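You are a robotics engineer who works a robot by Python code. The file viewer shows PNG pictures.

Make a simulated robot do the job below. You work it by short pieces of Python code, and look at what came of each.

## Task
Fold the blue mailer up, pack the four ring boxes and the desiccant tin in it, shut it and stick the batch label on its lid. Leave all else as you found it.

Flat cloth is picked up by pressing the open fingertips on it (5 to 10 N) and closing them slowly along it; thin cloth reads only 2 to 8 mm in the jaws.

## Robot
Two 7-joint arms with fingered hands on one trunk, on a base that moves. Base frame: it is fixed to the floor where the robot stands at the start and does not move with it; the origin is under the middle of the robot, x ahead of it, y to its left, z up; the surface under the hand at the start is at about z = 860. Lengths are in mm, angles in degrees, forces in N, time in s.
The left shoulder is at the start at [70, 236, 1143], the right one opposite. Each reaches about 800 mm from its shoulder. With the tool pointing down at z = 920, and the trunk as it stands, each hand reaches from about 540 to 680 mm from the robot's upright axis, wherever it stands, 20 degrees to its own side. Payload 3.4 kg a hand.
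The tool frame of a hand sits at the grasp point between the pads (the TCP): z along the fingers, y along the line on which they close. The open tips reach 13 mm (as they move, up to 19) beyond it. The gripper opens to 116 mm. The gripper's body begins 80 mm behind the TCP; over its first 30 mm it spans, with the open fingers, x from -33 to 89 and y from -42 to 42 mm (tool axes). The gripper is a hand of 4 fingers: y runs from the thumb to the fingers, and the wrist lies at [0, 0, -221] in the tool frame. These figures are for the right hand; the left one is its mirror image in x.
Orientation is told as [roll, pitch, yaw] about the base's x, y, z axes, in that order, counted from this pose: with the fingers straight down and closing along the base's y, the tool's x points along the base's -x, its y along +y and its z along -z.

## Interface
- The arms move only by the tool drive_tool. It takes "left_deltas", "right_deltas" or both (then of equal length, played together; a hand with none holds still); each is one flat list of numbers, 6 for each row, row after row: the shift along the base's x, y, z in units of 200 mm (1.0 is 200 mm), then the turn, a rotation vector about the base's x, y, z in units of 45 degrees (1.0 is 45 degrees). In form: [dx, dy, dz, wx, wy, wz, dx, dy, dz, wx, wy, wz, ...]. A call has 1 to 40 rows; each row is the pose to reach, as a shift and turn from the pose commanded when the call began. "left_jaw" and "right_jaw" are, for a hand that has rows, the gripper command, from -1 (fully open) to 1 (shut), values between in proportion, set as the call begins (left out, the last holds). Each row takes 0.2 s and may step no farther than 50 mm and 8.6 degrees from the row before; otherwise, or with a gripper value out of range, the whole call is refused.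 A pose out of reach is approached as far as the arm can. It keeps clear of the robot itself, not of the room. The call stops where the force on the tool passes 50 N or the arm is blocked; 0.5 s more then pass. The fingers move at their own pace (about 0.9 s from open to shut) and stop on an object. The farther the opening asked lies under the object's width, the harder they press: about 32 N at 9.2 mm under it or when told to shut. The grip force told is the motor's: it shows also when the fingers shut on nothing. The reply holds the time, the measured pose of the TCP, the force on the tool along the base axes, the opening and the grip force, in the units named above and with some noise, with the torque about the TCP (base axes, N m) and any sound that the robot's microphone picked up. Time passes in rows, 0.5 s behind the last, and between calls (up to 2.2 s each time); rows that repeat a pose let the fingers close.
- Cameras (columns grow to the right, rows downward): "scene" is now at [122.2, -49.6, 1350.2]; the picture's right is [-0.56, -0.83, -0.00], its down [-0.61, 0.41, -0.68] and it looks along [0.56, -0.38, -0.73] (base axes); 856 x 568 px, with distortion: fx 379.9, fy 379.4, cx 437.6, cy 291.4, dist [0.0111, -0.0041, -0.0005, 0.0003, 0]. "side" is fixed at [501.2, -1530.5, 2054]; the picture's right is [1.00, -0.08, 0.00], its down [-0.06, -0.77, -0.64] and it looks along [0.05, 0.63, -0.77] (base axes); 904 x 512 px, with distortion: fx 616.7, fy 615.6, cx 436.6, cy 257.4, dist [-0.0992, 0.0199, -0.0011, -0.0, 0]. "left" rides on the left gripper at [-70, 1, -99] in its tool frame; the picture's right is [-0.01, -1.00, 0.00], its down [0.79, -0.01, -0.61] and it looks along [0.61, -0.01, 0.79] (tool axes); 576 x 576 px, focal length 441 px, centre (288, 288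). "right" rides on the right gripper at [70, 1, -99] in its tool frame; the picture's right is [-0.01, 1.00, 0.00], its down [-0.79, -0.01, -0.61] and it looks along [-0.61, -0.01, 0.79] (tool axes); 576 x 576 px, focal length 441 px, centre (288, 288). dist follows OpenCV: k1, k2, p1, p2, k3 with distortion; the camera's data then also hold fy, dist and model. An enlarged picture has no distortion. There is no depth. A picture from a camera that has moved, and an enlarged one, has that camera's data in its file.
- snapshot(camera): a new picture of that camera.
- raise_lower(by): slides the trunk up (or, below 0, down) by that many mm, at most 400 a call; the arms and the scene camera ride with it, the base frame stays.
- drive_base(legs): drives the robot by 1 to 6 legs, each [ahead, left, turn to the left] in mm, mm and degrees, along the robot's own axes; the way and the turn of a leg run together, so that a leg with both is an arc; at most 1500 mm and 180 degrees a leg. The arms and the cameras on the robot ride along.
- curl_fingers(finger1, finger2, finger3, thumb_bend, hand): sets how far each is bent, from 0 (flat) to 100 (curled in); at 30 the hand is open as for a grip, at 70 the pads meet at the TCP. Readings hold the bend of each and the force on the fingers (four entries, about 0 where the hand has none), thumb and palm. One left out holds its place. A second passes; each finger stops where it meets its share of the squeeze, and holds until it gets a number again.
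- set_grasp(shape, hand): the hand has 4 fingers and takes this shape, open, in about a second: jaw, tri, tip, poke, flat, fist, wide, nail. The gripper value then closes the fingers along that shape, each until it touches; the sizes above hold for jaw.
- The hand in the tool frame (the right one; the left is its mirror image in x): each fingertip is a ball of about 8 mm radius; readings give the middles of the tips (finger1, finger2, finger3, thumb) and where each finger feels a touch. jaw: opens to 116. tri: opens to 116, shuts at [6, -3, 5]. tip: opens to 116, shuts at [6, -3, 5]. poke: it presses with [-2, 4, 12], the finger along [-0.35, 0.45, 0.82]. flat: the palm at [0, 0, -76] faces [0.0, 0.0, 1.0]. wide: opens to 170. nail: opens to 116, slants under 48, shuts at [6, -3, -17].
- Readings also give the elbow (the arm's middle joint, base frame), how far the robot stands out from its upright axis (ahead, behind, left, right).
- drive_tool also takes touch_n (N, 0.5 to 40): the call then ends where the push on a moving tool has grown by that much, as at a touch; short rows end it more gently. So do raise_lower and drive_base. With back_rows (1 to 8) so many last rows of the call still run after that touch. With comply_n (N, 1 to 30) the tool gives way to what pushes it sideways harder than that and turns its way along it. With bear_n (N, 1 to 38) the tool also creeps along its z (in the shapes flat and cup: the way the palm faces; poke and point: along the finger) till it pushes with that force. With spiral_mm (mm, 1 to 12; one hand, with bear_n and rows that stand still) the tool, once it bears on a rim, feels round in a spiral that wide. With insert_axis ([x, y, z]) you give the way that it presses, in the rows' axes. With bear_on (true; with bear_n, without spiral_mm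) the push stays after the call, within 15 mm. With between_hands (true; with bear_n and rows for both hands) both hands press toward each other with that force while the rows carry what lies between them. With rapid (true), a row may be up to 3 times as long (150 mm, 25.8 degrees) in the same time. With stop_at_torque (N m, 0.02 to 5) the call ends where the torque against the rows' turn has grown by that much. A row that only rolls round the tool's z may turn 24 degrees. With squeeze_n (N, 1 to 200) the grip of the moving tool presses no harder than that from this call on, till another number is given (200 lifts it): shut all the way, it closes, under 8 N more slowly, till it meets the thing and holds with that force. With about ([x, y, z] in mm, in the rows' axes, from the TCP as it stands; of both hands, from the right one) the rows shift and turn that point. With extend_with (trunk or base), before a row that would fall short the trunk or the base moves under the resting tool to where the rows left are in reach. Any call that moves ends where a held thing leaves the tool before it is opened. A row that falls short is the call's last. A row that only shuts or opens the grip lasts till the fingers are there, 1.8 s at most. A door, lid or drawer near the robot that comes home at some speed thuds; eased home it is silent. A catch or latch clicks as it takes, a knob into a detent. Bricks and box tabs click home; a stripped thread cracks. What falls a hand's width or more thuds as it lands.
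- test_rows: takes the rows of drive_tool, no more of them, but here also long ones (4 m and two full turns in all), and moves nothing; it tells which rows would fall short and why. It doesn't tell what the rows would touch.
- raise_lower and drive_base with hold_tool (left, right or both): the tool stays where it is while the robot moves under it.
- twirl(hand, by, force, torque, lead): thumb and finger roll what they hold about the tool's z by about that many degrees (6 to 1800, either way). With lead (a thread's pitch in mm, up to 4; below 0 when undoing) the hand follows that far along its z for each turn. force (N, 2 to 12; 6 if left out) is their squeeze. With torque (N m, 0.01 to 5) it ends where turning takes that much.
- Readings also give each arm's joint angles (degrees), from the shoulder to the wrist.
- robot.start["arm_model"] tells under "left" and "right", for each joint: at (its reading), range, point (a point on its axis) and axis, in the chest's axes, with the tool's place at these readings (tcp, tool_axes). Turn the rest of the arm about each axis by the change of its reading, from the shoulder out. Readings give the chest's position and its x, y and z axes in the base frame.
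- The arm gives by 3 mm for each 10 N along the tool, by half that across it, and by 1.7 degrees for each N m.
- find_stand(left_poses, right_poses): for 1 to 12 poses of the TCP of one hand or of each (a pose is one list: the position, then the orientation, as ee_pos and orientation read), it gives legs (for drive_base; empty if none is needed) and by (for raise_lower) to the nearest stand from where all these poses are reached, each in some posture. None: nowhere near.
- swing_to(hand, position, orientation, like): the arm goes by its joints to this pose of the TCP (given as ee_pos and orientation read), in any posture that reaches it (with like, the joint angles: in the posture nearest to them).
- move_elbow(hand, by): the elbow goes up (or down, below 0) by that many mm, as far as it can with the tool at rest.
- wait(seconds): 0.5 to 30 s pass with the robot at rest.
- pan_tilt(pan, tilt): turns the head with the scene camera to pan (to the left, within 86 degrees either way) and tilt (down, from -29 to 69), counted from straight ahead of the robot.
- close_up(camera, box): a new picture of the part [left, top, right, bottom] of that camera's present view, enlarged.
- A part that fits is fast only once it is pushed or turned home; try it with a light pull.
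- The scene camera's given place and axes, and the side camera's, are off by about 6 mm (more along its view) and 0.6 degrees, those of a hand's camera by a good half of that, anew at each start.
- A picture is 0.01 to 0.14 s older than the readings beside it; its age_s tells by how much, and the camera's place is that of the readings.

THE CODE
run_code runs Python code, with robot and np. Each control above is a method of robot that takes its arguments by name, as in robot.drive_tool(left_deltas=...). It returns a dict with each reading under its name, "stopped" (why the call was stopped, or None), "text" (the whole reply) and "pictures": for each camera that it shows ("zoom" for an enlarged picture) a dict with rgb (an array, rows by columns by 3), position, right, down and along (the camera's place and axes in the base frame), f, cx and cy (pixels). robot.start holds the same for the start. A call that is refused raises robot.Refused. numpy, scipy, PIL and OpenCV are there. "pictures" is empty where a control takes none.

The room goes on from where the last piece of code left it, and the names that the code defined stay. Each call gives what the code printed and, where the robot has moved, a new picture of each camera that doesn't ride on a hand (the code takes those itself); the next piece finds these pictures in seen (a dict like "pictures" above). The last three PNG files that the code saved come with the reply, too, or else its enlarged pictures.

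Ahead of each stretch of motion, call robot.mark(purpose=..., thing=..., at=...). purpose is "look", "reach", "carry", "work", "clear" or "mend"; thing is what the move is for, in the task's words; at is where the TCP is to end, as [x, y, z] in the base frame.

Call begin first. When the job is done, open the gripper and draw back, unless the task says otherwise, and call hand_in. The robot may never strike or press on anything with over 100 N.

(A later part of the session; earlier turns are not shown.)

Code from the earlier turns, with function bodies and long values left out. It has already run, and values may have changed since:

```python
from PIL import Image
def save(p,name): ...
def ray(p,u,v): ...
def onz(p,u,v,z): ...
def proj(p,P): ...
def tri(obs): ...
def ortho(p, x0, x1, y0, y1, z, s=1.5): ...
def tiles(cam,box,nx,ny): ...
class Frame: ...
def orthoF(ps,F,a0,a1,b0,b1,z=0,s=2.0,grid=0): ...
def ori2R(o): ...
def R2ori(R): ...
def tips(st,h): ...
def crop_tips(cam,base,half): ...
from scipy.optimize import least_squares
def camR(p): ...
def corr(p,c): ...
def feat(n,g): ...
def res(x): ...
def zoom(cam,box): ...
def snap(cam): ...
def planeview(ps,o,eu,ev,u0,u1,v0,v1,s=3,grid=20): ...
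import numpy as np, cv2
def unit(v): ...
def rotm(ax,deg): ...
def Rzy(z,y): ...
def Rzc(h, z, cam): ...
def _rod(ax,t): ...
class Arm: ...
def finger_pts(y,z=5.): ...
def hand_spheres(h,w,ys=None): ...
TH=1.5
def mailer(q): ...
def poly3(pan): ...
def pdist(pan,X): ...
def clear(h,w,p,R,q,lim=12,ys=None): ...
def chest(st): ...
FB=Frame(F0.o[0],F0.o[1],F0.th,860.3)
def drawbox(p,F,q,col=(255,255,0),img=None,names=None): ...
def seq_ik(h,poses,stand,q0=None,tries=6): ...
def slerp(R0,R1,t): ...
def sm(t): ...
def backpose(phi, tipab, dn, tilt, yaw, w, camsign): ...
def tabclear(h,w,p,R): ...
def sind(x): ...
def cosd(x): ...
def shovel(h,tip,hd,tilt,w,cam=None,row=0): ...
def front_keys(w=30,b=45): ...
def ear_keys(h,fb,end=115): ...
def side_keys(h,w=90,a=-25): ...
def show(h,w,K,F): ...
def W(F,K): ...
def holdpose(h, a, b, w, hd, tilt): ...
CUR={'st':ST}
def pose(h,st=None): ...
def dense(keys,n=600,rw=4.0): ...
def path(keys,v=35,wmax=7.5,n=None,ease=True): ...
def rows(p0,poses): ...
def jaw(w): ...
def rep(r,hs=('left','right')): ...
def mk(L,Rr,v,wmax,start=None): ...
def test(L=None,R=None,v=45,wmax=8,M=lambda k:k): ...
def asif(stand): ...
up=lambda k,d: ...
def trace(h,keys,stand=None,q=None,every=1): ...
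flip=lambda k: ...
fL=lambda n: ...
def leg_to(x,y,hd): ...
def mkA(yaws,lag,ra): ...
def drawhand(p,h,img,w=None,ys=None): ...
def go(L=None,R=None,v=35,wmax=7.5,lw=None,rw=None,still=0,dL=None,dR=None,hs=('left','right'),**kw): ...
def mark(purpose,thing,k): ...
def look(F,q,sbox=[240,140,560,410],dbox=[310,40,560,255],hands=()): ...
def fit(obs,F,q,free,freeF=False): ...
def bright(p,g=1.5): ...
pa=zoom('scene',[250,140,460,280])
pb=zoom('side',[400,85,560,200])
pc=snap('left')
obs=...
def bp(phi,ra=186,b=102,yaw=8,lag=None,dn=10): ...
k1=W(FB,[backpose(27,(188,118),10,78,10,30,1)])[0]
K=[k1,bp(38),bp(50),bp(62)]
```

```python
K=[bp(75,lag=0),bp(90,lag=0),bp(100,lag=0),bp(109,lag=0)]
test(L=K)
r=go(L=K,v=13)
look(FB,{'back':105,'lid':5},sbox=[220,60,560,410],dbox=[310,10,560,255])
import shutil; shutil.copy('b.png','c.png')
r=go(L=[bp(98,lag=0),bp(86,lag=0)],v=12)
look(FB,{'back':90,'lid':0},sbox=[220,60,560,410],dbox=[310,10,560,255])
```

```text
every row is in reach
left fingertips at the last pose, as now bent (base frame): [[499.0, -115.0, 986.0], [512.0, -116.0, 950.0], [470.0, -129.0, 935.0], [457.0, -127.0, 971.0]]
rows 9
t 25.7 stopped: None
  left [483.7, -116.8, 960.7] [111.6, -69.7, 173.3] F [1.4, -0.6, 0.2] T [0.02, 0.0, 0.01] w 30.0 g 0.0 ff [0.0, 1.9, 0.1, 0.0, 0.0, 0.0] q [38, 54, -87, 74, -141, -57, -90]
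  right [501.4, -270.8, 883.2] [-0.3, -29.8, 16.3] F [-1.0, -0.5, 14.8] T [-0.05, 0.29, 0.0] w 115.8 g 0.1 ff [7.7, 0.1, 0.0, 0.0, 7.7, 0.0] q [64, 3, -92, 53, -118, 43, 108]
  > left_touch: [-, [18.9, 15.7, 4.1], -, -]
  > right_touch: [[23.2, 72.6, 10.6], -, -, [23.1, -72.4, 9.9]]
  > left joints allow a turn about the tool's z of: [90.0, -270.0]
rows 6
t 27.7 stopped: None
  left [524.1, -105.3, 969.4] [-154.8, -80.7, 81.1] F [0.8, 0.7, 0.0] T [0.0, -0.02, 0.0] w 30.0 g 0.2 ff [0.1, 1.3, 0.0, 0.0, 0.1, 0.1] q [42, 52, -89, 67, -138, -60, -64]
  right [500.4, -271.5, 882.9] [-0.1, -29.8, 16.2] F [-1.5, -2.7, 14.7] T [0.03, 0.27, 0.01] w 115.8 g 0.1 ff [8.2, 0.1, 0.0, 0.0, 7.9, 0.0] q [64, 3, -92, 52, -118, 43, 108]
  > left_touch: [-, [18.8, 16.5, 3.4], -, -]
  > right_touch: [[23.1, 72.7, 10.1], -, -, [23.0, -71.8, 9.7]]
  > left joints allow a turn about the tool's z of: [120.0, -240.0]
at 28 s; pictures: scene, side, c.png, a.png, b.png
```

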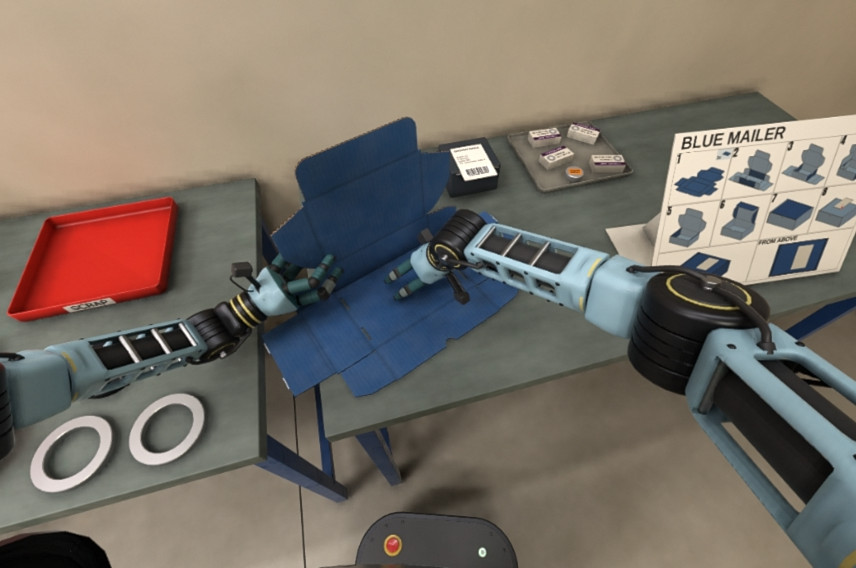

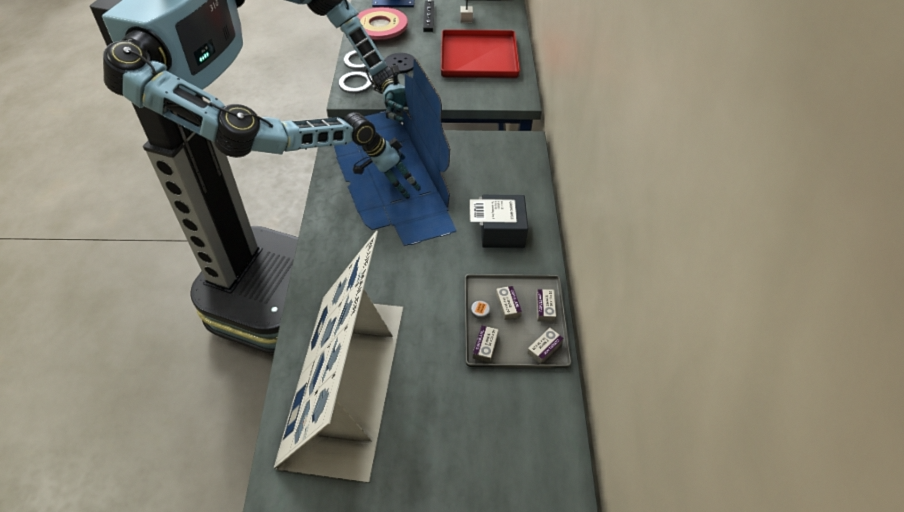

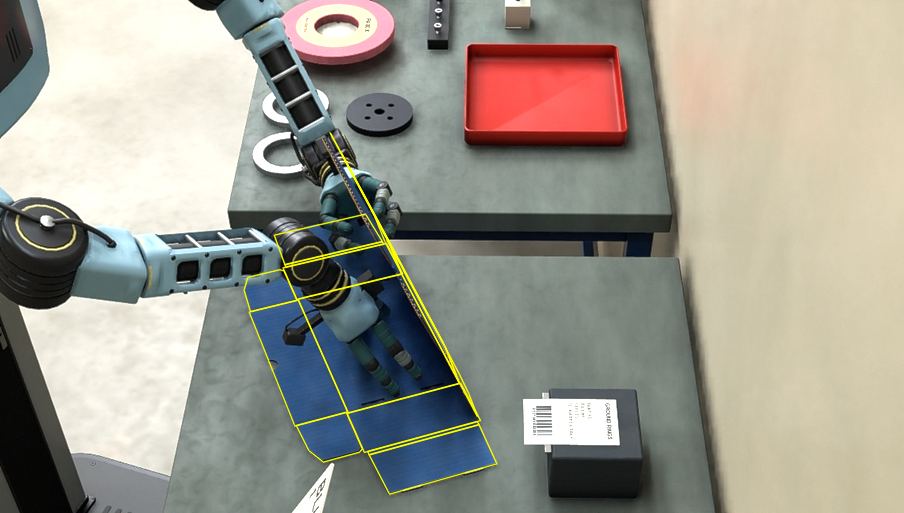

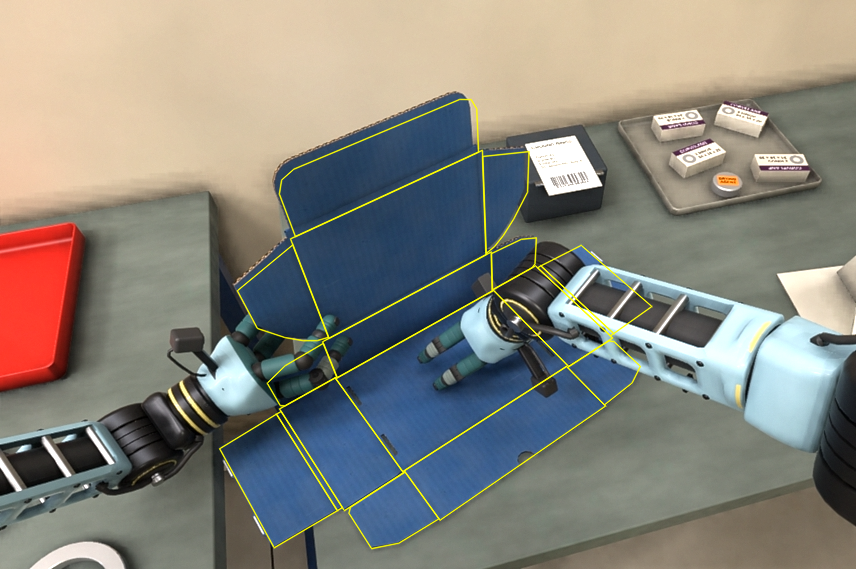

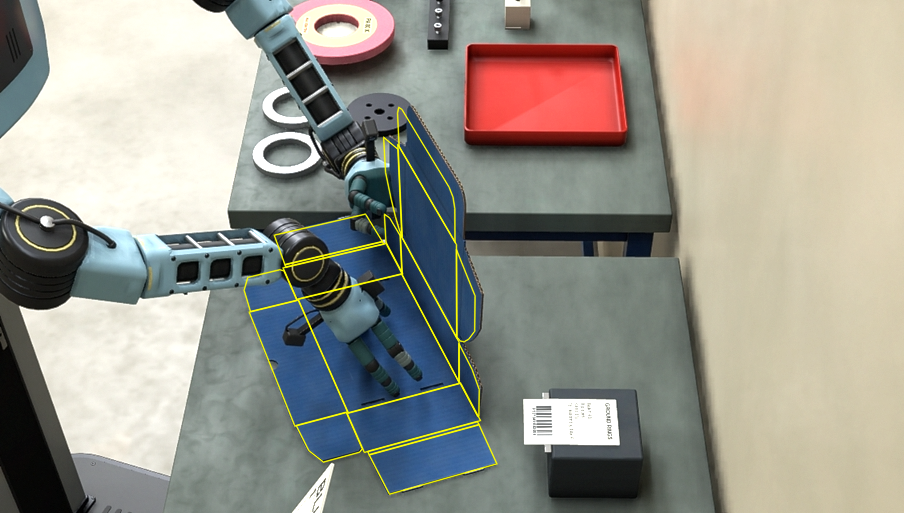

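```python
r=rep(robot.wait(seconds=1.0),('left',))
r=go(L=[bp(77,lag=0),bp(68,lag=0)],v=12,hs=('left',))
look(FB,{'back':68,'lid':0},sbox=[220,60,560,410],dbox=[310,10,560,255])
```

```text
t 28.7 stopped: None
  left [524.0, -105.0, 969.4] [-154.8, -80.7, 81.1] F [2.1, -0.1, -0.3] T [0.01, 0.01, -0.02] w 29.9 g 0.1 ff [0.1, 1.0, 0.0, 0.0, 0.0, 0.0] q [42, 52, -89, 67, -138, -60, -64]
  > left_touch: [-, [18.6, 16.3, 5.1], -, -]
  > right_touch: [[23.2, 72.5, 9.6], -, -, [22.2, -73.1, 9.6]]
rows 3
t 29.9 stopped: None
  left [557.7, -94.6, 966.1] [-108.2, -66.8, 36.0] F [0.0, 0.5, 0.5] T [-0.01, -0.02, -0.01] w 29.9 g 0.1 ff [0.0, 0.6, 0.0, 0.1, 0.1, 0.0] q [45, 50, -92, 59, -137, -60, -42]
  > left_touch: [-, [19.1, 13.8, 4.0], -, -]
  > right_touch: [[22.7, 72.8, 9.9], -, -, [23.4, -72.8, 9.9]]
  > left joints allow a turn about the tool's z of: [140.0, -220.0]
at 30 s; pictures: scene, side, a.png, b.png
```

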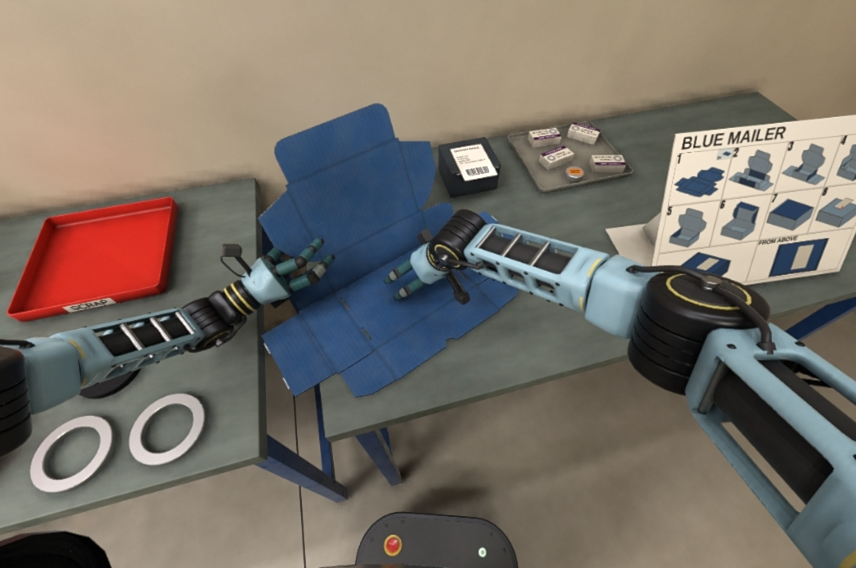

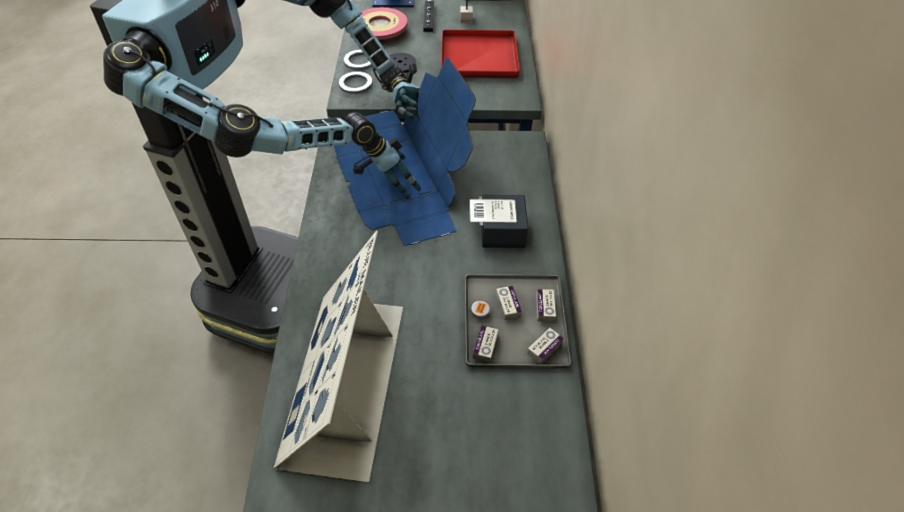

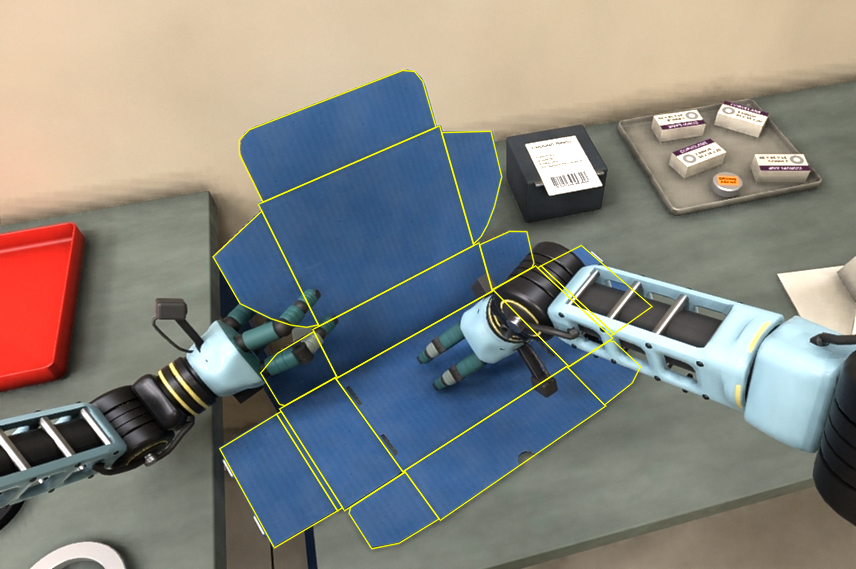

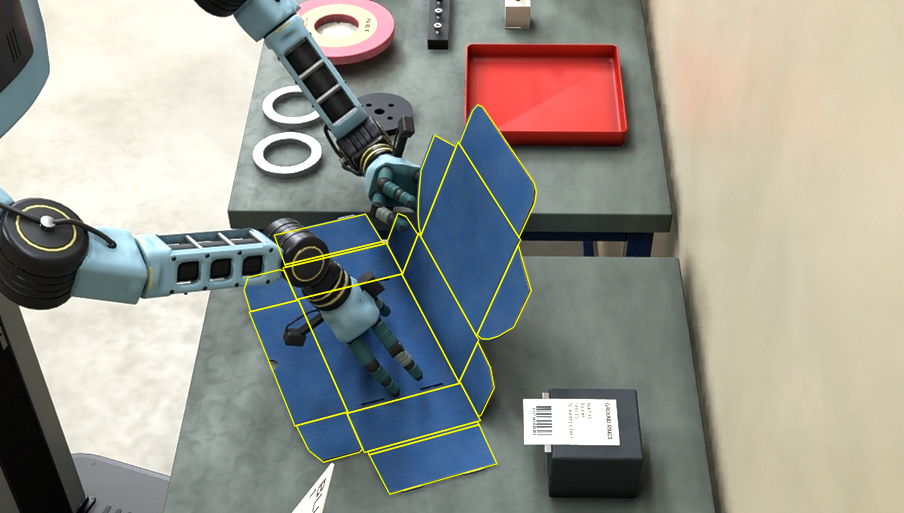

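```python
def bp2(phi,tau,w,ra=186,b=102,yaw=4,lag=3):
    p,R=backpose(phi,(ra,b),9.5,tau,yaw,w,1); tip=backpose(phi,(ra-19,b),9.5,tau,yaw,w,1)[0]
    Q=rotm((0,1,0),lag); Q0=rotm((0,-1,0),phi); c=Q0@(np.array([ra-19-78,b,-9.5]))+[78,0,TH]
    return Q@(p-c)+c,Q@R
KB=[(57,90,30),(75,86,30),(92,72,30),(104,64,85),(120,52,85),(135,34,85),(150,20,85),(162,12,85)]
for phi,tau,w in KB:
    p,R=bp2(phi,tau,w); print(phi,p,clear('left',w,p,R,{'back':phi}),tabclear('left',w,FB.w(p),FB.R@R))
hW=holdpose('right',-56,-238,34,-3,35)
for phi in (100,120,140,150,160,168): print(phi,clear('right',34,*hW,{'back':phi},25))
hWw=W(FB,[hW])[0]
test(L=W(FB,[bp2(*k) for k in KB]),R=[up(pose('right'),25),up(hWw,25),hWw])
```

```text
57 [126.8 108.   99.5] {'back': (9.1, 'f2 tip'), 'lid': (-0.0, 'f2 tip'), 'earBL': (5.8, 'block'), 'wingL': (3.1, 'f2 tip')} {}
75 [ 93.8 106.4 110. ] {'back': (9.1, 'f2 tip'), 'lid': (-0.1, 'f2 tip'), 'earBL': (11.1, 'block'), 'wingL': (2.8, 'f2 tip')} {}
92 [ 61.  100.6 110.3] {'back': (8.9, 'f2 tip'), 'lid': (-0.3, 'f2 tip'), 'earBL': (6.5, 'f2 prox'), 'wingL': (-4.7, 'f1 prox')} {}
104 [ 14.7  85.3 100.8] {'back': (5.7, 'f2 dist'), 'lid': (-3.9, 'f2 dist'), 'earBL': (7.7, 'f2 prox'), 'wingL': (-10.1, 'f2 dist')} {}
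120 [-6.5 75.7 82.2] {'base': (9.9, 'palm'), 'back': (5.6, 'f2 dist'), 'lid': (-6.4, 'f2 dist'), 'earFL': (-4.2, 'neck'), 'earBL': (8.6, 'f2 dist'), 'wingL': (-9.6, 'f2 dist'), 'outL': (-9.8, 'block'), 'spL': (-2.2, 'neck'), 'inL': (-2.1, 'neck')} {'table': (-37.5, 'wrist')}
135 [-17.4  63.6  65. ] {'base': (-15.7, 'palm'), 'front': (-15.4, 'palm'), 'back': (6.2, 'f2 dist'), 'lid': (-9.5, 'f2 dist'), 'earFL': (-19.2, 'neck'), 'earBL': (10.3, 'f2 dist'), 'wingL': (-8.4, 'f2 dist'), 'outL': (-15.8, 'palm')} {'table': (-33.0, 'neck')}
150 [-25.4  56.7  47.1] {'base': (-10.1, 'f4 prox'), 'front': (-17.7, 'cam'), 'back': (6.5, 'f2 dist'), 'lid': (-9.2, 'f1 dist'), 'earFL': (-7.5, 'cam'), 'wingL': (-8.5, 'f1 dist'), 'outL': (-7.0, 'f2 prox')} {'table': (-17.0, 'cam')}
162 [-30.4  54.   30.8] {'base': (-10.7, 'f1 prox'), 'front': (1.3, 'f4 dist'), 'back': (6.8, 'f2 dist'), 'lid': (-9.7, 'f1 dist'), 'earFL': (10.6, 'f1 prox'), 'wingL': (-7.0, 'f1 dist'), 'outL': (-5.7, 'f1 prox')} {'table': (-10.0, 'f1 prox')}
100 {'earFR': (23.0, 'f1 dist'), 'outR': (11.9, 'f1 tip'), 'spR': (7.1, 'f1 tip'), 'inR': (0.8, 'f1 tip')}
120 {'earFR': (23.0, 'f1 dist'), 'outR': (11.9, 'f1 tip'), 'spR': (7.1, 'f1 tip'), 'inR': (0.8, 'f1 tip')}
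140 {'earFR': (23.0, 'f1 dist'), 'wingR': (22.3, 'palm'), 'outR': (11.9, 'f1 tip'), 'spR': (7.1, 'f1 tip'), 'inR': (0.8, 'f1 tip')}
150 {'earFR': (23.0, 'f1 dist'), 'wingR': (7.4, 'f2 prox'), 'outR': (11.9, 'f1 tip'), 'spR': (7.1, 'f1 tip'), 'inR': (0.8, 'f1 tip')}
160 {'earFR': (23.0, 'f1 dist'), 'wingR': (9.3, 'f1 prox'), 'outR': (11.9, 'f1 tip'), 'spR': (7.1, 'f1 tip'), 'inR': (0.8, 'f1 tip')}
168 {'earFR': (23.0, 'f1 dist'), 'wingR': (7.3, 'f1 prox'), 'outR': (11.9, 'f1 tip'), 'spR': (7.1, 'f1 tip'), 'inR': (0.8, 'f1 tip')}
left hand would fall short: row 7, 8 (row 7: the arm is stretched; short by 20.0 mm and 18.0 degrees; the last pose is in reach with the trunk moved by -250.0 mm; with extend_with the robot looks for a place from which the rows are in reach)
left fingertips at the last pose, as now bent (base frame): [[423.0, -168.0, 905.0], [457.0, -162.0, 891.0], [464.0, -206.0, 884.0], [429.0, -213.0, 898.0]]
right fingertips at the last pose, as now bent (base frame): [[483.0, -407.0, 867.0], [514.0, -401.0, 888.0], [543.0, -530.0, 888.0], [513.0, -537.0, 867.0]]
at 30 s; pictures: scene, side
```

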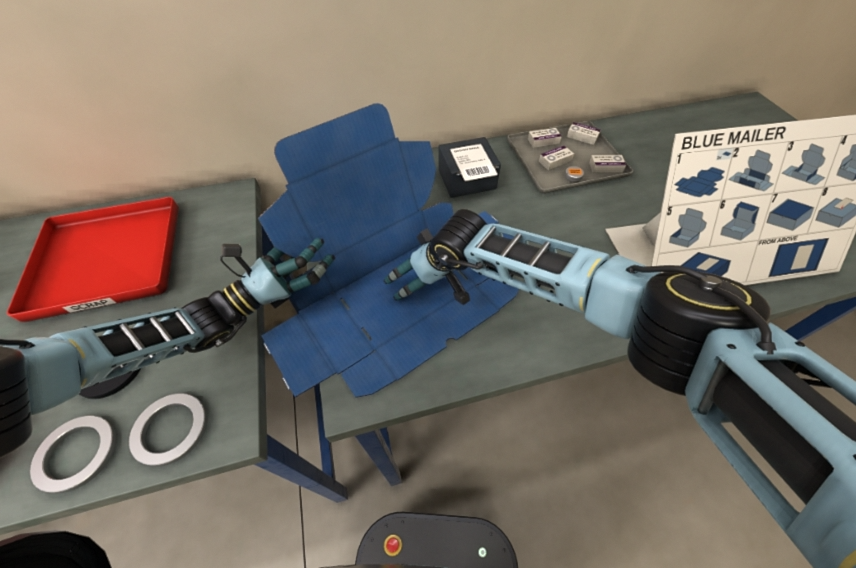

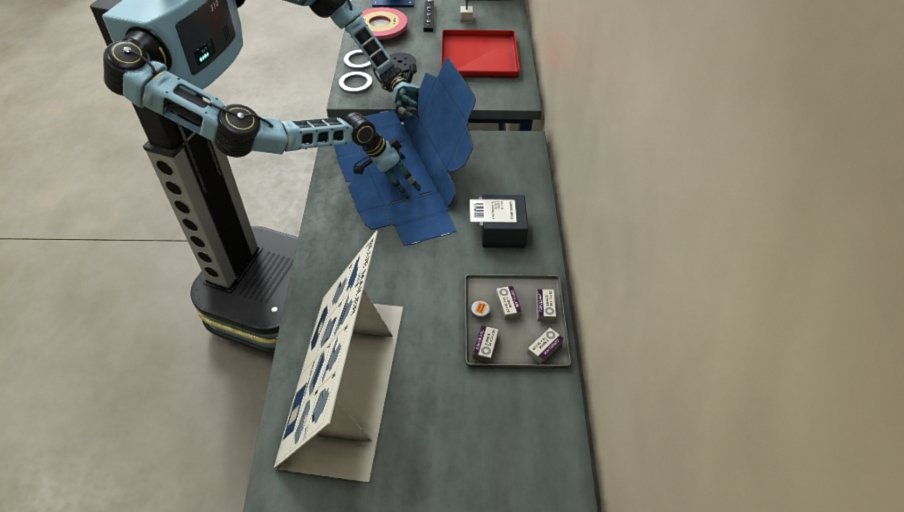

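```python
KB=[(57,90,30),(75,92,30),(92,104,30),(104,114,85),(120,128,85),(135,146,85),(150,160,85),(162,168,85)]
for phi,tau,w in KB:
    p,R=bp2(phi,tau,w); print(phi,p,clear('left',w,p,R,{'back':phi}),tabclear('left',w,FB.w(p),FB.R@R))
hW=holdpose('right',-56,-240,32,2,35)
for phi in (150,160): print(phi,clear('right',32,*hW,{'back':phi},25))
hWw=W(FB,[hW])[0]
test(L=W(FB,[bp2(*k) for k in KB]),R=[up(pose('right'),25),up(hWw,25),hWw])
q=trace('left',W(FB,[bp2(*k) for k in KB]))
q=trace('right',[hWw])
```

```text
57 [126.8 108.   99.5] {'back': (9.1, 'f2 tip'), 'lid': (-0.0, 'f2 tip'), 'earBL': (5.8, 'block'), 'wingL': (3.1, 'f2 tip')} {}
75 [ 94.3 108.8 109.7] {'back': (9.1, 'f2 tip'), 'lid': (0.0, 'f2 tip'), 'earBL': (3.5, 'block'), 'wingL': (3.2, 'f2 tip')} {}
92 [ 63.8 113.4 109.3] {'back': (9.2, 'f2 tip'), 'lid': (0.2, 'f2 tip'), 'earBL': (4.1, 'block'), 'wingL': (3.3, 'f2 tip')} {}
104 [ 19.5 128.   98.7] {'back': (9.3, 'f2 tip'), 'lid': (0.4, 'f2 tip'), 'earBL': (9.7, 'block'), 'wingL': (3.5, 'f2 tip')} {}
120 [  2.1 137.7  81.6] {'back': (9.4, 'f2 tip'), 'lid': (0.6, 'f2 tip'), 'wingL': (3.7, 'f2 tip')} {}
135 [ -6.1 147.1  67.4] {'back': (9.5, 'f2 tip'), 'lid': (0.8, 'f2 tip'), 'wingL': (4.0, 'f2 tip')} {}
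150 [-13.7 151.4  52.9] {'back': (9.6, 'f2 tip'), 'lid': (0.9, 'f2 tip'), 'wingL': (4.3, 'f2 tip'), 'outL': (11.5, 'f3 tip'), 'spL': (11.5, 'f3 tip'), 'inL': (11.9, 'f3 tip')} {'table': (14.5, 'f3 tip')}
162 [-19.8 152.5  39.3] {'back': (9.6, 'f2 tip'), 'lid': (1.0, 'f2 tip'), 'wingL': (4.4, 'f2 tip'), 'outL': (6.8, 'f3 tip'), 'spL': (5.9, 'f3 tip'), 'inL': (5.9, 'f3 tip')} {'table': (8.9, 'f3 tip')}
150 {'earFR': (23.5, 'f1 dist'), 'wingR': (9.9, 'f2 prox'), 'outR': (14.4, 'f1 tip'), 'spR': (9.6, 'f1 tip'), 'inR': (0.8, 'f1 tip')}
160 {'earFR': (23.5, 'f1 dist'), 'wingR': (13.9, 'f1 prox'), 'outR': (14.4, 'f1 tip'), 'spR': (9.6, 'f1 tip'), 'inR': (0.8, 'f1 tip')}
left hand would fall short: row 6, 7, 8 (row 6: joint 3, 5 at its end (1 is at the shoulder); short by 3.0 mm and 4.0 degrees; another posture of the arm reaches the last pose; with extend_with the robot looks for a place from which the rows are in reach)
left fingertips at the last pose, as now bent (base frame): [[412.0, -115.0, 906.0], [446.0, -107.0, 893.0], [433.0, -65.0, 882.0], [399.0, -72.0, 896.0]]
right fingertips at the last pose, as now bent (base frame): [[478.0, -411.0, 867.0], [508.0, -402.0, 888.0], [549.0, -528.0, 888.0], [519.0, -537.0, 867.0]]
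0 [  56   47 -110   54 -127  -63  -27] err 0 marg 31 elbow [ 324.4  203.6 1177. ]
1 [  57   51 -110   63 -129  -62  -49] err 0 marg 35 elbow [ 321.5  220.7 1186.4]
2 [  61   47 -118   56 -136  -72  -58] err 0 marg 28 elbow [ 331.2  202.  1188.8]
3 [  66   48 -125   62 -144  -73  -69] err 0 marg 20 elbow [ 336.1  206.6 1204.2]
4 [  76   45 -136   62 -154  -71  -76] err 0 marg 10 elbow [ 350.4  191.7 1229.9]
5 [  90   40 -146   67 -163  -64  -77] err 50 marg 1 elbow [ 366.2  164.4 1275.8]
6 [ 108   34 -146   83 -163  -52  -73] err 254 marg 1 elbow [ 366.7  139.3 1351.4]
7 [ 126   23 -146  105 -163  -36  -77] err 387 marg 1 elbow [ 339.4   98.4 1432.4]
0 [ 62  12 -77  29 -87  40  51] err 0 marg 27 elbow [ 113.3 -448.9 1182. ]
at 30 s; pictures: scene, side
```

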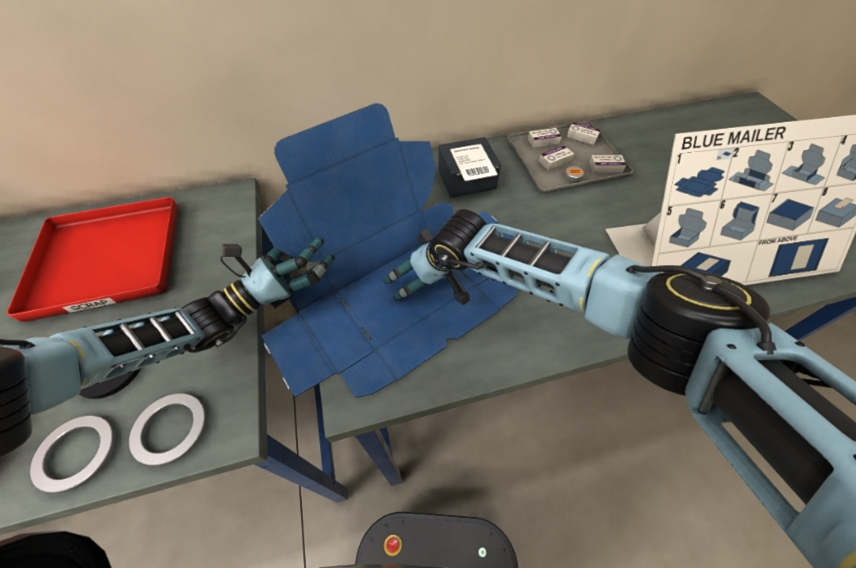

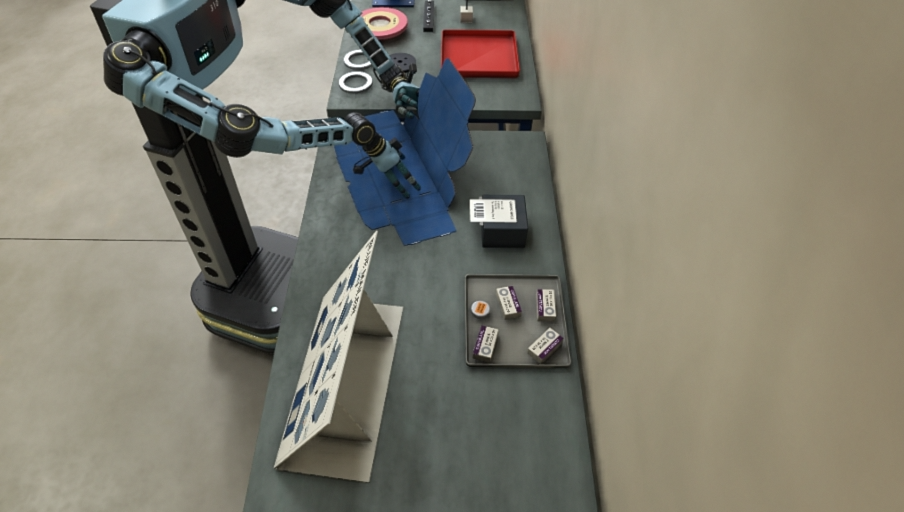

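```python
def mkB(tend,yaw):
    return [(57,90,30,186,102,4),(72,90,30,210,128,4),(88,92,30,240,152,4),(105,100,30,245,159,yaw/2),(122,108,30,245,160,yaw),(140,tend-6,30,245,160,yaw),(154,tend,30,245,160,yaw),(168,tend+10,30,245,160,yaw)]
for tend,yaw in ((125,0),(125,15),(130,-15)):
    KB=mkB(tend,yaw); print(tend,yaw)
    for k in KB:
        p,R=bp2(*k); print(k[0],p,clear('left',30,p,R,{'back':k[0]}),tabclear('left',30,FB.w(p),FB.R@R))
    test(L=W(FB,[bp2(*k) for k in KB]),R=[up(pose('right'),25),up(hWw,25),hWw])
    q=trace('left',W(FB,[bp2(*k) for k in KB]),every=2)
```

```text
125 0
57 [126.8 108.   99.5] {'back': (9.1, 'f2 tip'), 'lid': (-0.0, 'f2 tip'), 'earBL': (5.8, 'block'), 'wingL': (3.1, 'f2 tip')} {}
72 [107.1 134.  131.6] {'lid': (10.6, 'f2 tip'), 'wingL': (-0.0, 'f2 tip')} {}
88 [ 71.4 158.8 164.5] {'wingL': (0.0, 'f2 tip')} {}
105 [ 23.8 168.9 161. ] {'wingL': (0.2, 'f2 tip')} {}
122 [-19.1 172.8 139. ] {'wingL': (0.3, 'f2 tip')} {}
140 [-54.9 176.4 104.3] {'wingL': (0.5, 'f2 tip')} {}
154 [-74.9 178.1  70.7] {'wingL': (0.6, 'f2 tip')} {}
168 [-86.3 180.5  34.9] {'earFL': (3.7, 'f3 tip'), 'wingL': (0.7, 'f2 tip'), 'outL': (-0.2, 'f3 tip'), 'spL': (-0.1, 'f3 tip'), 'inL': (1.1, 'f3 tip')} {'table': (2.8, 'f3 tip')}
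every row is in reach
left fingertips at the last pose, as now bent (base frame): [[344.0, -103.0, 912.0], [378.0, -92.0, 902.0], [362.0, -64.0, 870.0], [326.0, -75.0, 880.0]]
right fingertips at the last pose, as now bent (base frame): [[478.0, -411.0, 867.0], [508.0, -402.0, 888.0], [549.0, -528.0, 888.0], [519.0, -537.0, 867.0]]
0 [  56   47 -110   54 -127  -63  -27] err 0 marg 31 elbow [ 324.4  203.6 1177. ]
2 [  61   69 -110   85 -134  -57  -62] err 0 marg 30 elbow [ 294.4  288.6 1232.9]
4 [  76   74 -126   99 -151  -47  -88] err 0 marg 13 elbow [ 286.4  304.7 1260.6]
6 [  89   71 -142  110 -157  -22 -115] err 1 marg 5 elbow [ 299.2  294.2 1275.6]
125 15
57 [126.8 108.   99.5] {'back': (9.1, 'f2 tip'), 'lid': (-0.0, 'f2 tip'), 'earBL': (5.8, 'block'), 'wingL': (3.1, 'f2 tip')} {}
72 [107.1 134.  131.6] {'lid': (10.6, 'f2 tip'), 'wingL': (-0.0, 'f2 tip')} {}
88 [ 71.4 158.8 164.5] {'wingL': (0.0, 'f2 tip')} {}
105 [ 24.1 168.8 159.7] {'wingL': (0.2, 'f2 tip')} {}
122 [-17.5 172.4 136.1] {'wingL': (0.3, 'f2 tip')} {}
140 [-51.8 175.8 101.4] {'wingL': (0.5, 'f2 tip')} {}
154 [-70.8 177.5  68.4] {'wingL': (0.6, 'f2 tip')} {}
168 [-81.1 179.8  33.5] {'earFL': (6.9, 'f3 tip'), 'wingL': (0.7, 'f2 tip'), 'outL': (-2.2, 'f3 tip'), 'spL': (-1.2, 'f3 tip'), 'inL': (-0.3, 'f3 dist')} {'table': (0.8, 'f3 tip')}
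left hand would fall short: row 8 (row 8: joint 3, 5 at its end (1 is at the shoulder); short by 9.0 mm and 5.0 degrees; another posture of the arm reaches the last pose; with extend_with the robot looks for a place from which the rows are in reach)
left fingertips at the last pose, as now bent (base frame): [[343.0, -99.0, 911.0], [380.0, -97.0, 902.0], [371.0, -68.0, 868.0], [334.0, -68.0, 878.0]]
right fingertips at the last pose, as now bent (base frame): [[478.0, -411.0, 867.0], [508.0, -402.0, 888.0], [549.0, -528.0, 888.0], [519.0, -537.0, 867.0]]
0 [  56   47 -110   54 -127  -63  -27] err 0 marg 31 elbow [ 324.4  203.6 1177. ]
2 [  61   69 -110   85 -134  -57  -62] err 0 marg 30 elbow [ 294.4  288.6 1232.9]
4 [  67   63 -124   82 -147  -70  -95] err 0 marg 17 elbow [ 311.6  266.5 1229.8]
6 [  86   62 -142   97 -160  -42 -117] err 0 marg 4 elbow [ 323.1  263.2 1268.1]
130 -15
57 [126.8 108.   99.5] {'back': (9.1, 'f2 tip'), 'lid': (-0.0, 'f2 tip'), 'earBL': (5.8, 'block'), 'wingL': (3.1, 'f2 tip')} {}
72 [107.1 134.  131.6] {'lid': (10.6, 'f2 tip'), 'wingL': (-0.0, 'f2 tip')} {}
88 [ 71.4 158.8 164.5] {'wingL': (0.0, 'f2 tip')} {}
105 [ 23.5 168.8 162.3] {'wingL': (0.2, 'f2 tip')} {}
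122 [-20.7 172.4 141.9] {'wingL': (0.4, 'f2 tip')} {}
140 [-57.3 177.2 108.5] {'wingL': (0.6, 'f2 tip')} {}
154 [-78.5 178.7  74.5] {'wingL': (0.7, 'f2 tip')} {}
168 [-91.1 180.7  38.1] {'earFL': (7.7, 'f3 tip'), 'wingL': (0.8, 'f2 tip'), 'outL': (6.5, 'f3 tip'), 'spL': (6.8, 'f3 tip'), 'inL': (6.8, 'f3 tip')} {'table': (8.3, 'f3 tip')}
left hand would fall short: row 6, 7 (row 6: joint 3, 5 at its end (1 is at the shoulder); short by 30.0 mm and 13.0 degrees; another posture of the arm reaches the last pose; with extend_with the robot looks for a place from which the rows are in reach)
left fingertips at the last pose, as now bent (base frame): [[345.0, -108.0, 911.0], [376.0, -87.0, 902.0], [351.0, -61.0, 876.0], [320.0, -80.0, 885.0]]
right fingertips at the last pose, as now bent (base frame): [[478.0, -411.0, 867.0], [508.0, -402.0, 888.0], [549.0, -528.0, 888.0], [519.0, -537.0, 867.0]]
0 [  56   47 -110   54 -127  -63  -27] err 0 marg 31 elbow [ 324.4  203.6 1177. ]
2 [  61   69 -110   85 -134  -57  -62] err 0 marg 30 elbow [ 294.4  288.6 1232.9]
4 [  91   82 -134  113 -160  -25  -75] err 1 marg 4 elbow [ 263.4  327.3 1281.1]
6 [  98   73 -146  122 -131    0 -130] err 156 marg 1 elbow [ 293.3  301.8 1289.9]
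at 30 s; pictures: scene, side
```

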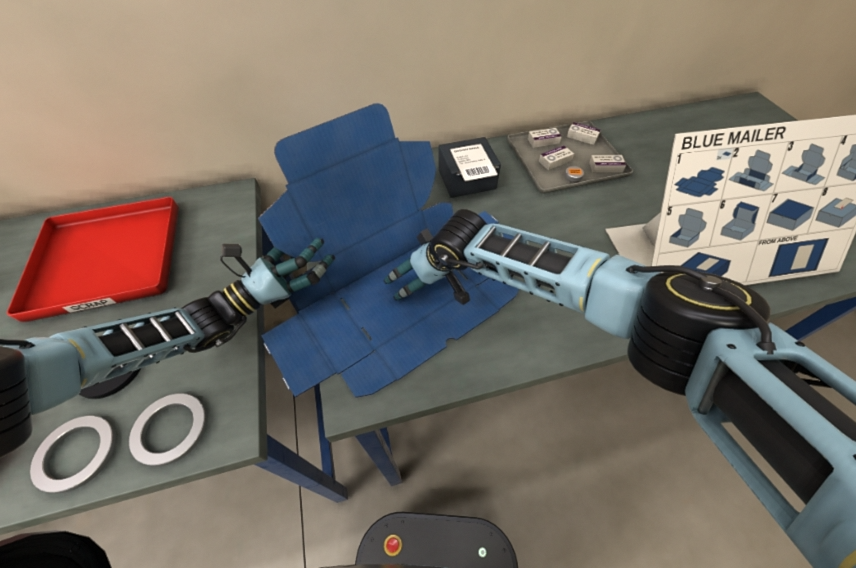

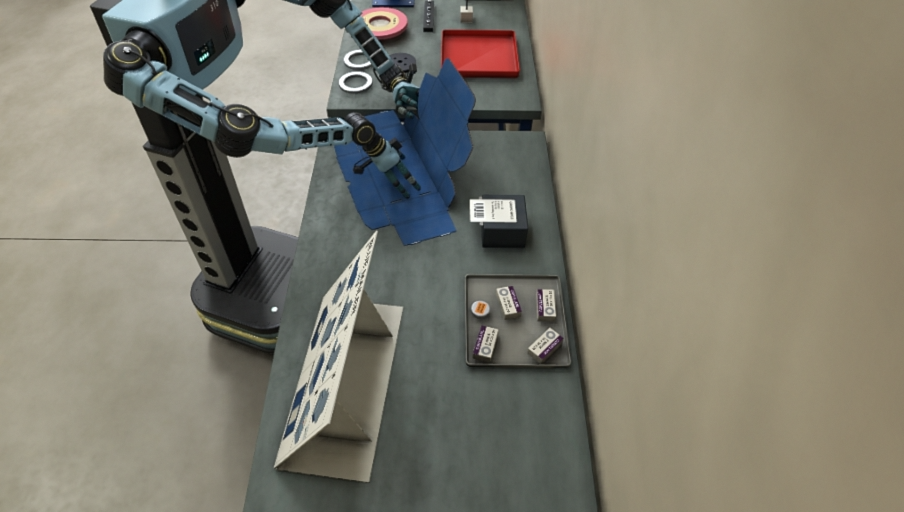

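```python
pr=pose('right')
mark('reach','blue mailer: hold its right wing down',hWw)
r=go(L=W(FB,[bp2(60,90,30,196,112,4,0)]),R=[up(pr,18),((pr[0]+hWw[0])/2+[0,0,28],slerp(pr[1],hWw[1],.5)),up(hWw,18),up(hWw,4)],v={'left':12,'right':[12,25,35,20,10]},rw=32)
r=go(R=[up(hWw,-9)],v=5,touch_n=8)
print(FB.l(tips(r,'right')))
look(FB,{'back':60,'lid':0},sbox=[220,60,560,410],dbox=[310,10,560,255])
```

```text
rows 11
t 32.9 stopped: None
  left [573.2, -81.5, 970.1] [-96.7, -59.6, 24.1] F [0.1, -0.5, 0.1] T [0.0, 0.0, -0.02] w 29.9 g 0.1 ff [0.2, 0.0, 0.1, 0.1, 0.1, 0.0] q [49, 52, -95, 59, -139, -59, -30]
  right [511.7, -471.9, 886.4] [0.4, -35.0, 17.9] F [-0.1, 0.4, 5.9] T [-0.1, 0.06, -0.06] w 25.4 g 0.0 ff [0.0, 0.0, 0.0, 0.0, 5.5, 0.1] q [62, 12, -76, 30, -89, 40, 53]
  > right_touch: [-, -, -, [23.2, -19.8, 12.2]]
  > left joints allow a turn about the tool's z of: [150.0, -210.0]
  > right joints allow a turn about the tool's z of: [120.0, -220.0]
rows 2
t 34.0 stopped: stopped in row 2 (right hand): the force on the tool changed by as much as was asked; the commanded pose now lies on the row's line, as far along as the tool got
  left [573.4, -81.5, 969.8] [-96.7, -59.6, 24.2] F [-0.4, 0.6, 0.1] T [0.02, 0.05, -0.01] w 29.9 g 0.2 ff [0.3, 0.0, 0.1, 0.0, 0.0, 0.0] q [49, 52, -95, 59, -139, -59, -30]
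  right [512.8, -471.7, 887.2] [-0.3, -35.0, 18.1] F [-0.8, 2.0, 4.6] T [-0.1, 0.04, -0.03] w 32.5 g 0.0 ff [0.5, 0.0, 0.1, 0.1, 4.3, 0.0] q [62, 13, -76, 31, -90, 40, 54]
  > right_touch: [[22.5, 26.3, 14.2], -, -, [22.5, -27.9, 13.9]]
  > right joints allow a turn about the tool's z of: [120.0, -220.0]
  > stopped in row 2 (right hand): the force on the tool changed by as much as was asked; the commanded pose now lies on the row's line, as far along as the tool got
[[ -54.9 -217.2   11.7]
 [ -24.2 -217.1   33.5]
 [ -22.  -264.9   33.8]
 [ -53.  -267.7   11.6]]
at 34 s; pictures: scene, side, a.png, b.png
```

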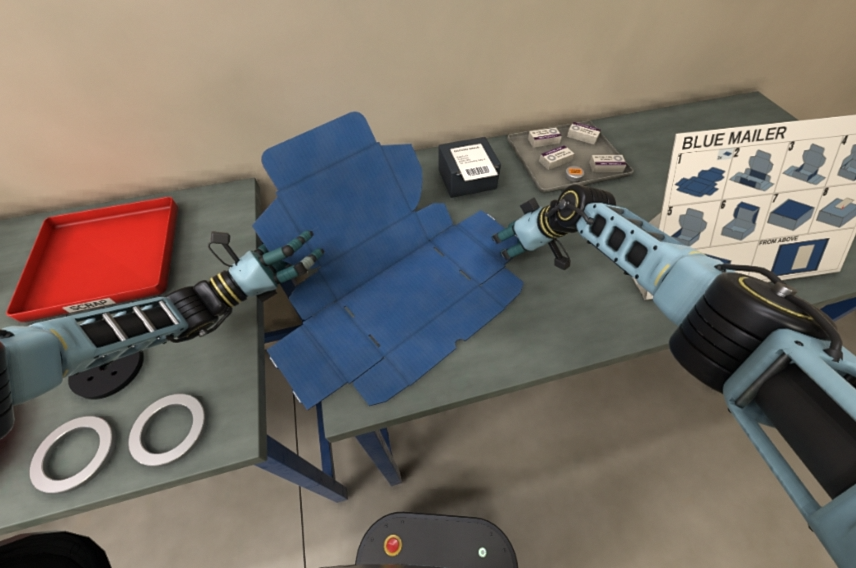

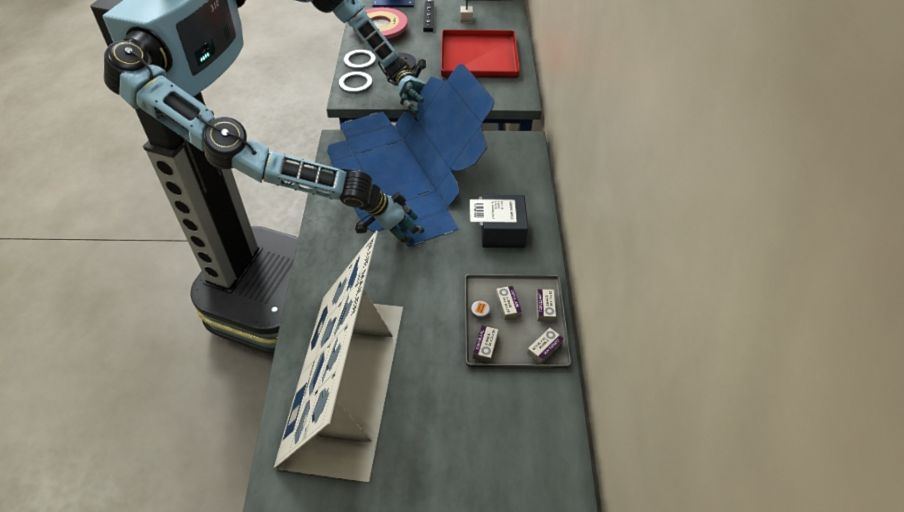

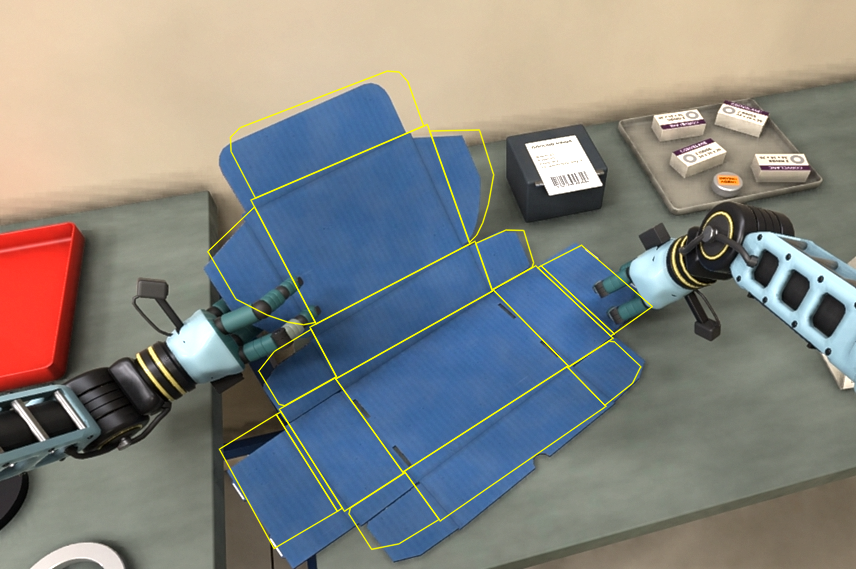

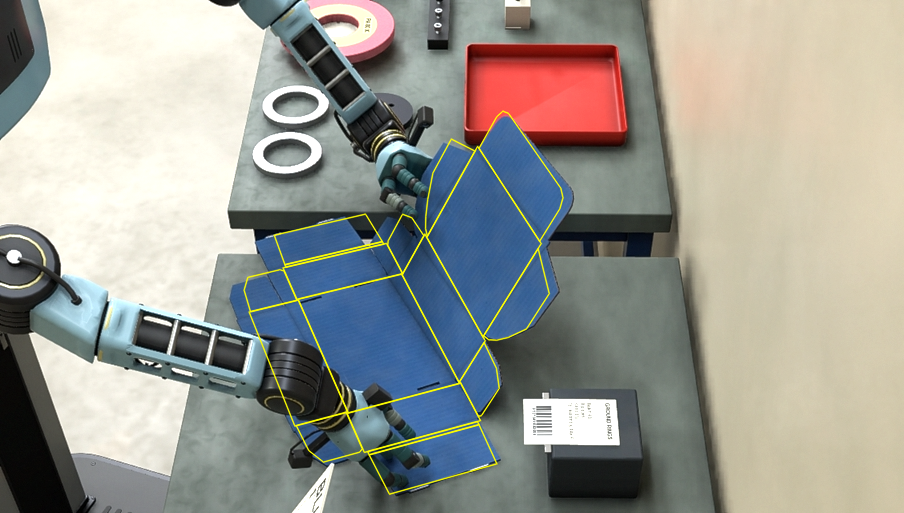

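```python
pa=zoom('scene',[240,100,540,410]); Image.fromarray(bright(pa,1.7)).save('a.png')
pb=zoom('side',[315,55,515,255]); Image.fromarray(bright(pb,1.7)).save('b.png')
```

```text
at 34 s; pictures: a.png, b.png
```

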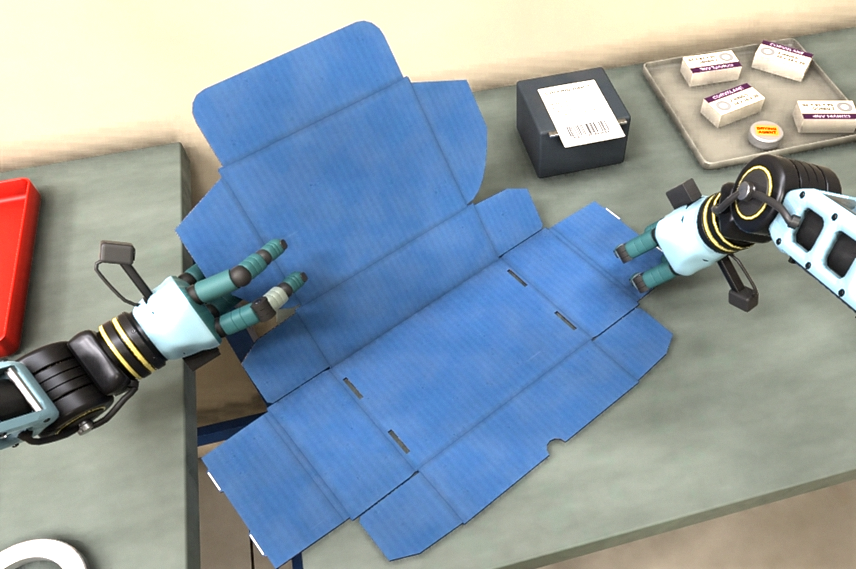

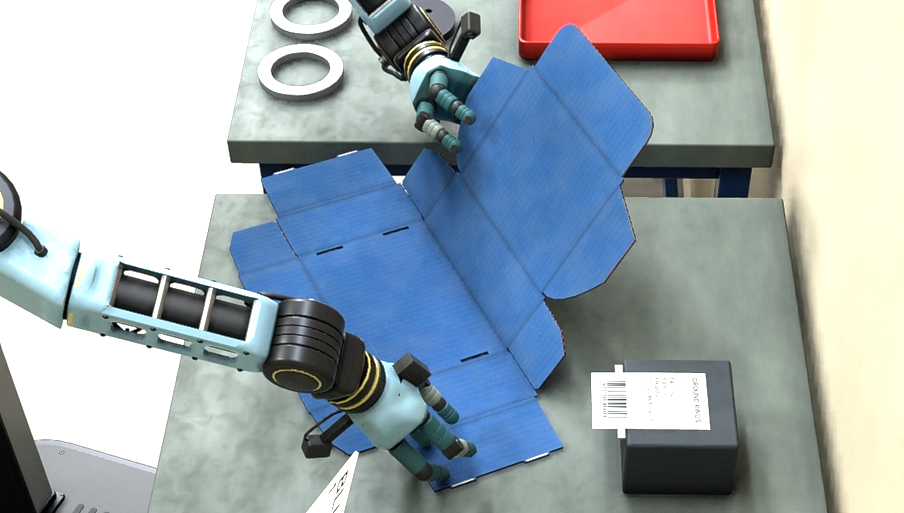

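```python
obs=[(pa,'inL',(71.7,271.6,1.5),(200,458)),(pa,'inR',(71.7,-271.6,1.5),(594,202)),(pa,'base',(-78,119,1.5),(418,471)),(pa,'base',(-78,-119,1.5),(593,339)),(pa,'base',(41,114.2,1.5),(353,387)),(pa,'base',(41,-114.2,1.5),(517,277)),
(pa,'lid',(302.6,110,1.5),(217,169)),(pa,'lid',(302.6,-110,1.5),(407,77)),(pa,'back',(151,-118,1.5),(475,205)),(pa,'wingR',(273.4,-173.4,1.5),(466,81)),(pa,'wingL',(273.4,173.4,1.5),(176,230)),
(pb,'inL',(71.7,271.6,1.5),(371,149)),(pb,'inL',(-71.7,271.6,1.5),(262,180)),(pb,'inR',(71.7,-271.6,1.5),(563,448)),(pb,'base',(41,-114.2,1.5),(475,356)),(pb,'back',(151,-118,1.5),(543,299)),(pb,'lid',(302.6,-110,1.5),(621,178)),(pb,'wingL',(273.4,173.4,1.5),(493,57))]
FB2,q2=fit(obs,FB,{'back':50},['back','lid','wingL','wingR'],True)
print(FB2.l(tips(CUR['st'],'right')))
```

```text
{'back': np.float64(52.9), 'lid': np.float64(0.0), 'wingL': np.float64(0.1), 'wingR': np.float64(-2.4)} [ 473.8 -233.3  860.3] 20.3 err [1.2 1.6 1.5 1.6 0.8 0.7 1.7 1.6 2.2 1.3 1.3 1.6 2.8 1.9 1.3 0.8 2.2 0.4]
[[ -57.8 -212.3   11.7]
 [ -27.1 -214.5   33.5]
 [ -28.4 -262.3   33.8]
 [ -59.5 -262.9   11.6]]
at 34 s; pictures: none, as the robot has not moved
```

```python
FB=FB2
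KB=[(72,90,30,212,130,4),(88,92,30,240,150,4),(105,98,30,245,156,4),(122,104,30,245,157,4),(140,111,30,245,157,4),(155,117,30,245,157,4)]
K=W(FB,[bp2(*k) for k in KB]); test(L=K)
mark('work','blue mailer: overfold the back wall',K[-1])
r=go(L=K,v=16,dR=[0,0,-4.5],still=2)
look(FB,{'back':149,'lid':4},sbox=[220,160,560,480],dbox=[280,60,520,255])
```

```text
every row is in reach
left fingertips at the last pose, as now bent (base frame): [[338.0, -114.0, 952.0], [370.0, -105.0, 933.0], [346.0, -91.0, 896.0], [314.0, -100.0, 914.0]]
rows 23
t 39.1 stopped: None
  left [340.6, -96.9, 926.5] [65.2, -28.0, -164.4] F [1.4, -0.2, 1.8] T [-0.02, -0.01, 0.02] w 30.2 g 0.0 ff [1.3, 0.7, 0.0, 0.0, 0.0, 0.0] q [37, 75, -92, 111, -155, -21, -130]
  right [511.5, -469.3, 887.7] [0.1, -35.2, 17.7] F [-1.0, 1.9, 13.7] T [0.12, 0.2, -0.11] w 31.2 g 0.0 ff [8.6, 0.0, 0.0, 0.0, 4.9, 0.0] q [62, 12, -76, 29, -89, 40, 52]
  > left_touch: [[-19.2, 18.0, 10.3], [19.4, 17.8, 9.4], -, -]
  > right_touch: [[22.6, 26.2, 13.7], -, -, [22.8, -25.3, 13.8]]
  > left joints allow a turn about the tool's z of: [50.0, -330.0]
  > right joints allow a turn about the tool's z of: [120.0, -220.0]
at 39 s; pictures: scene, side, a.png, b.png
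```

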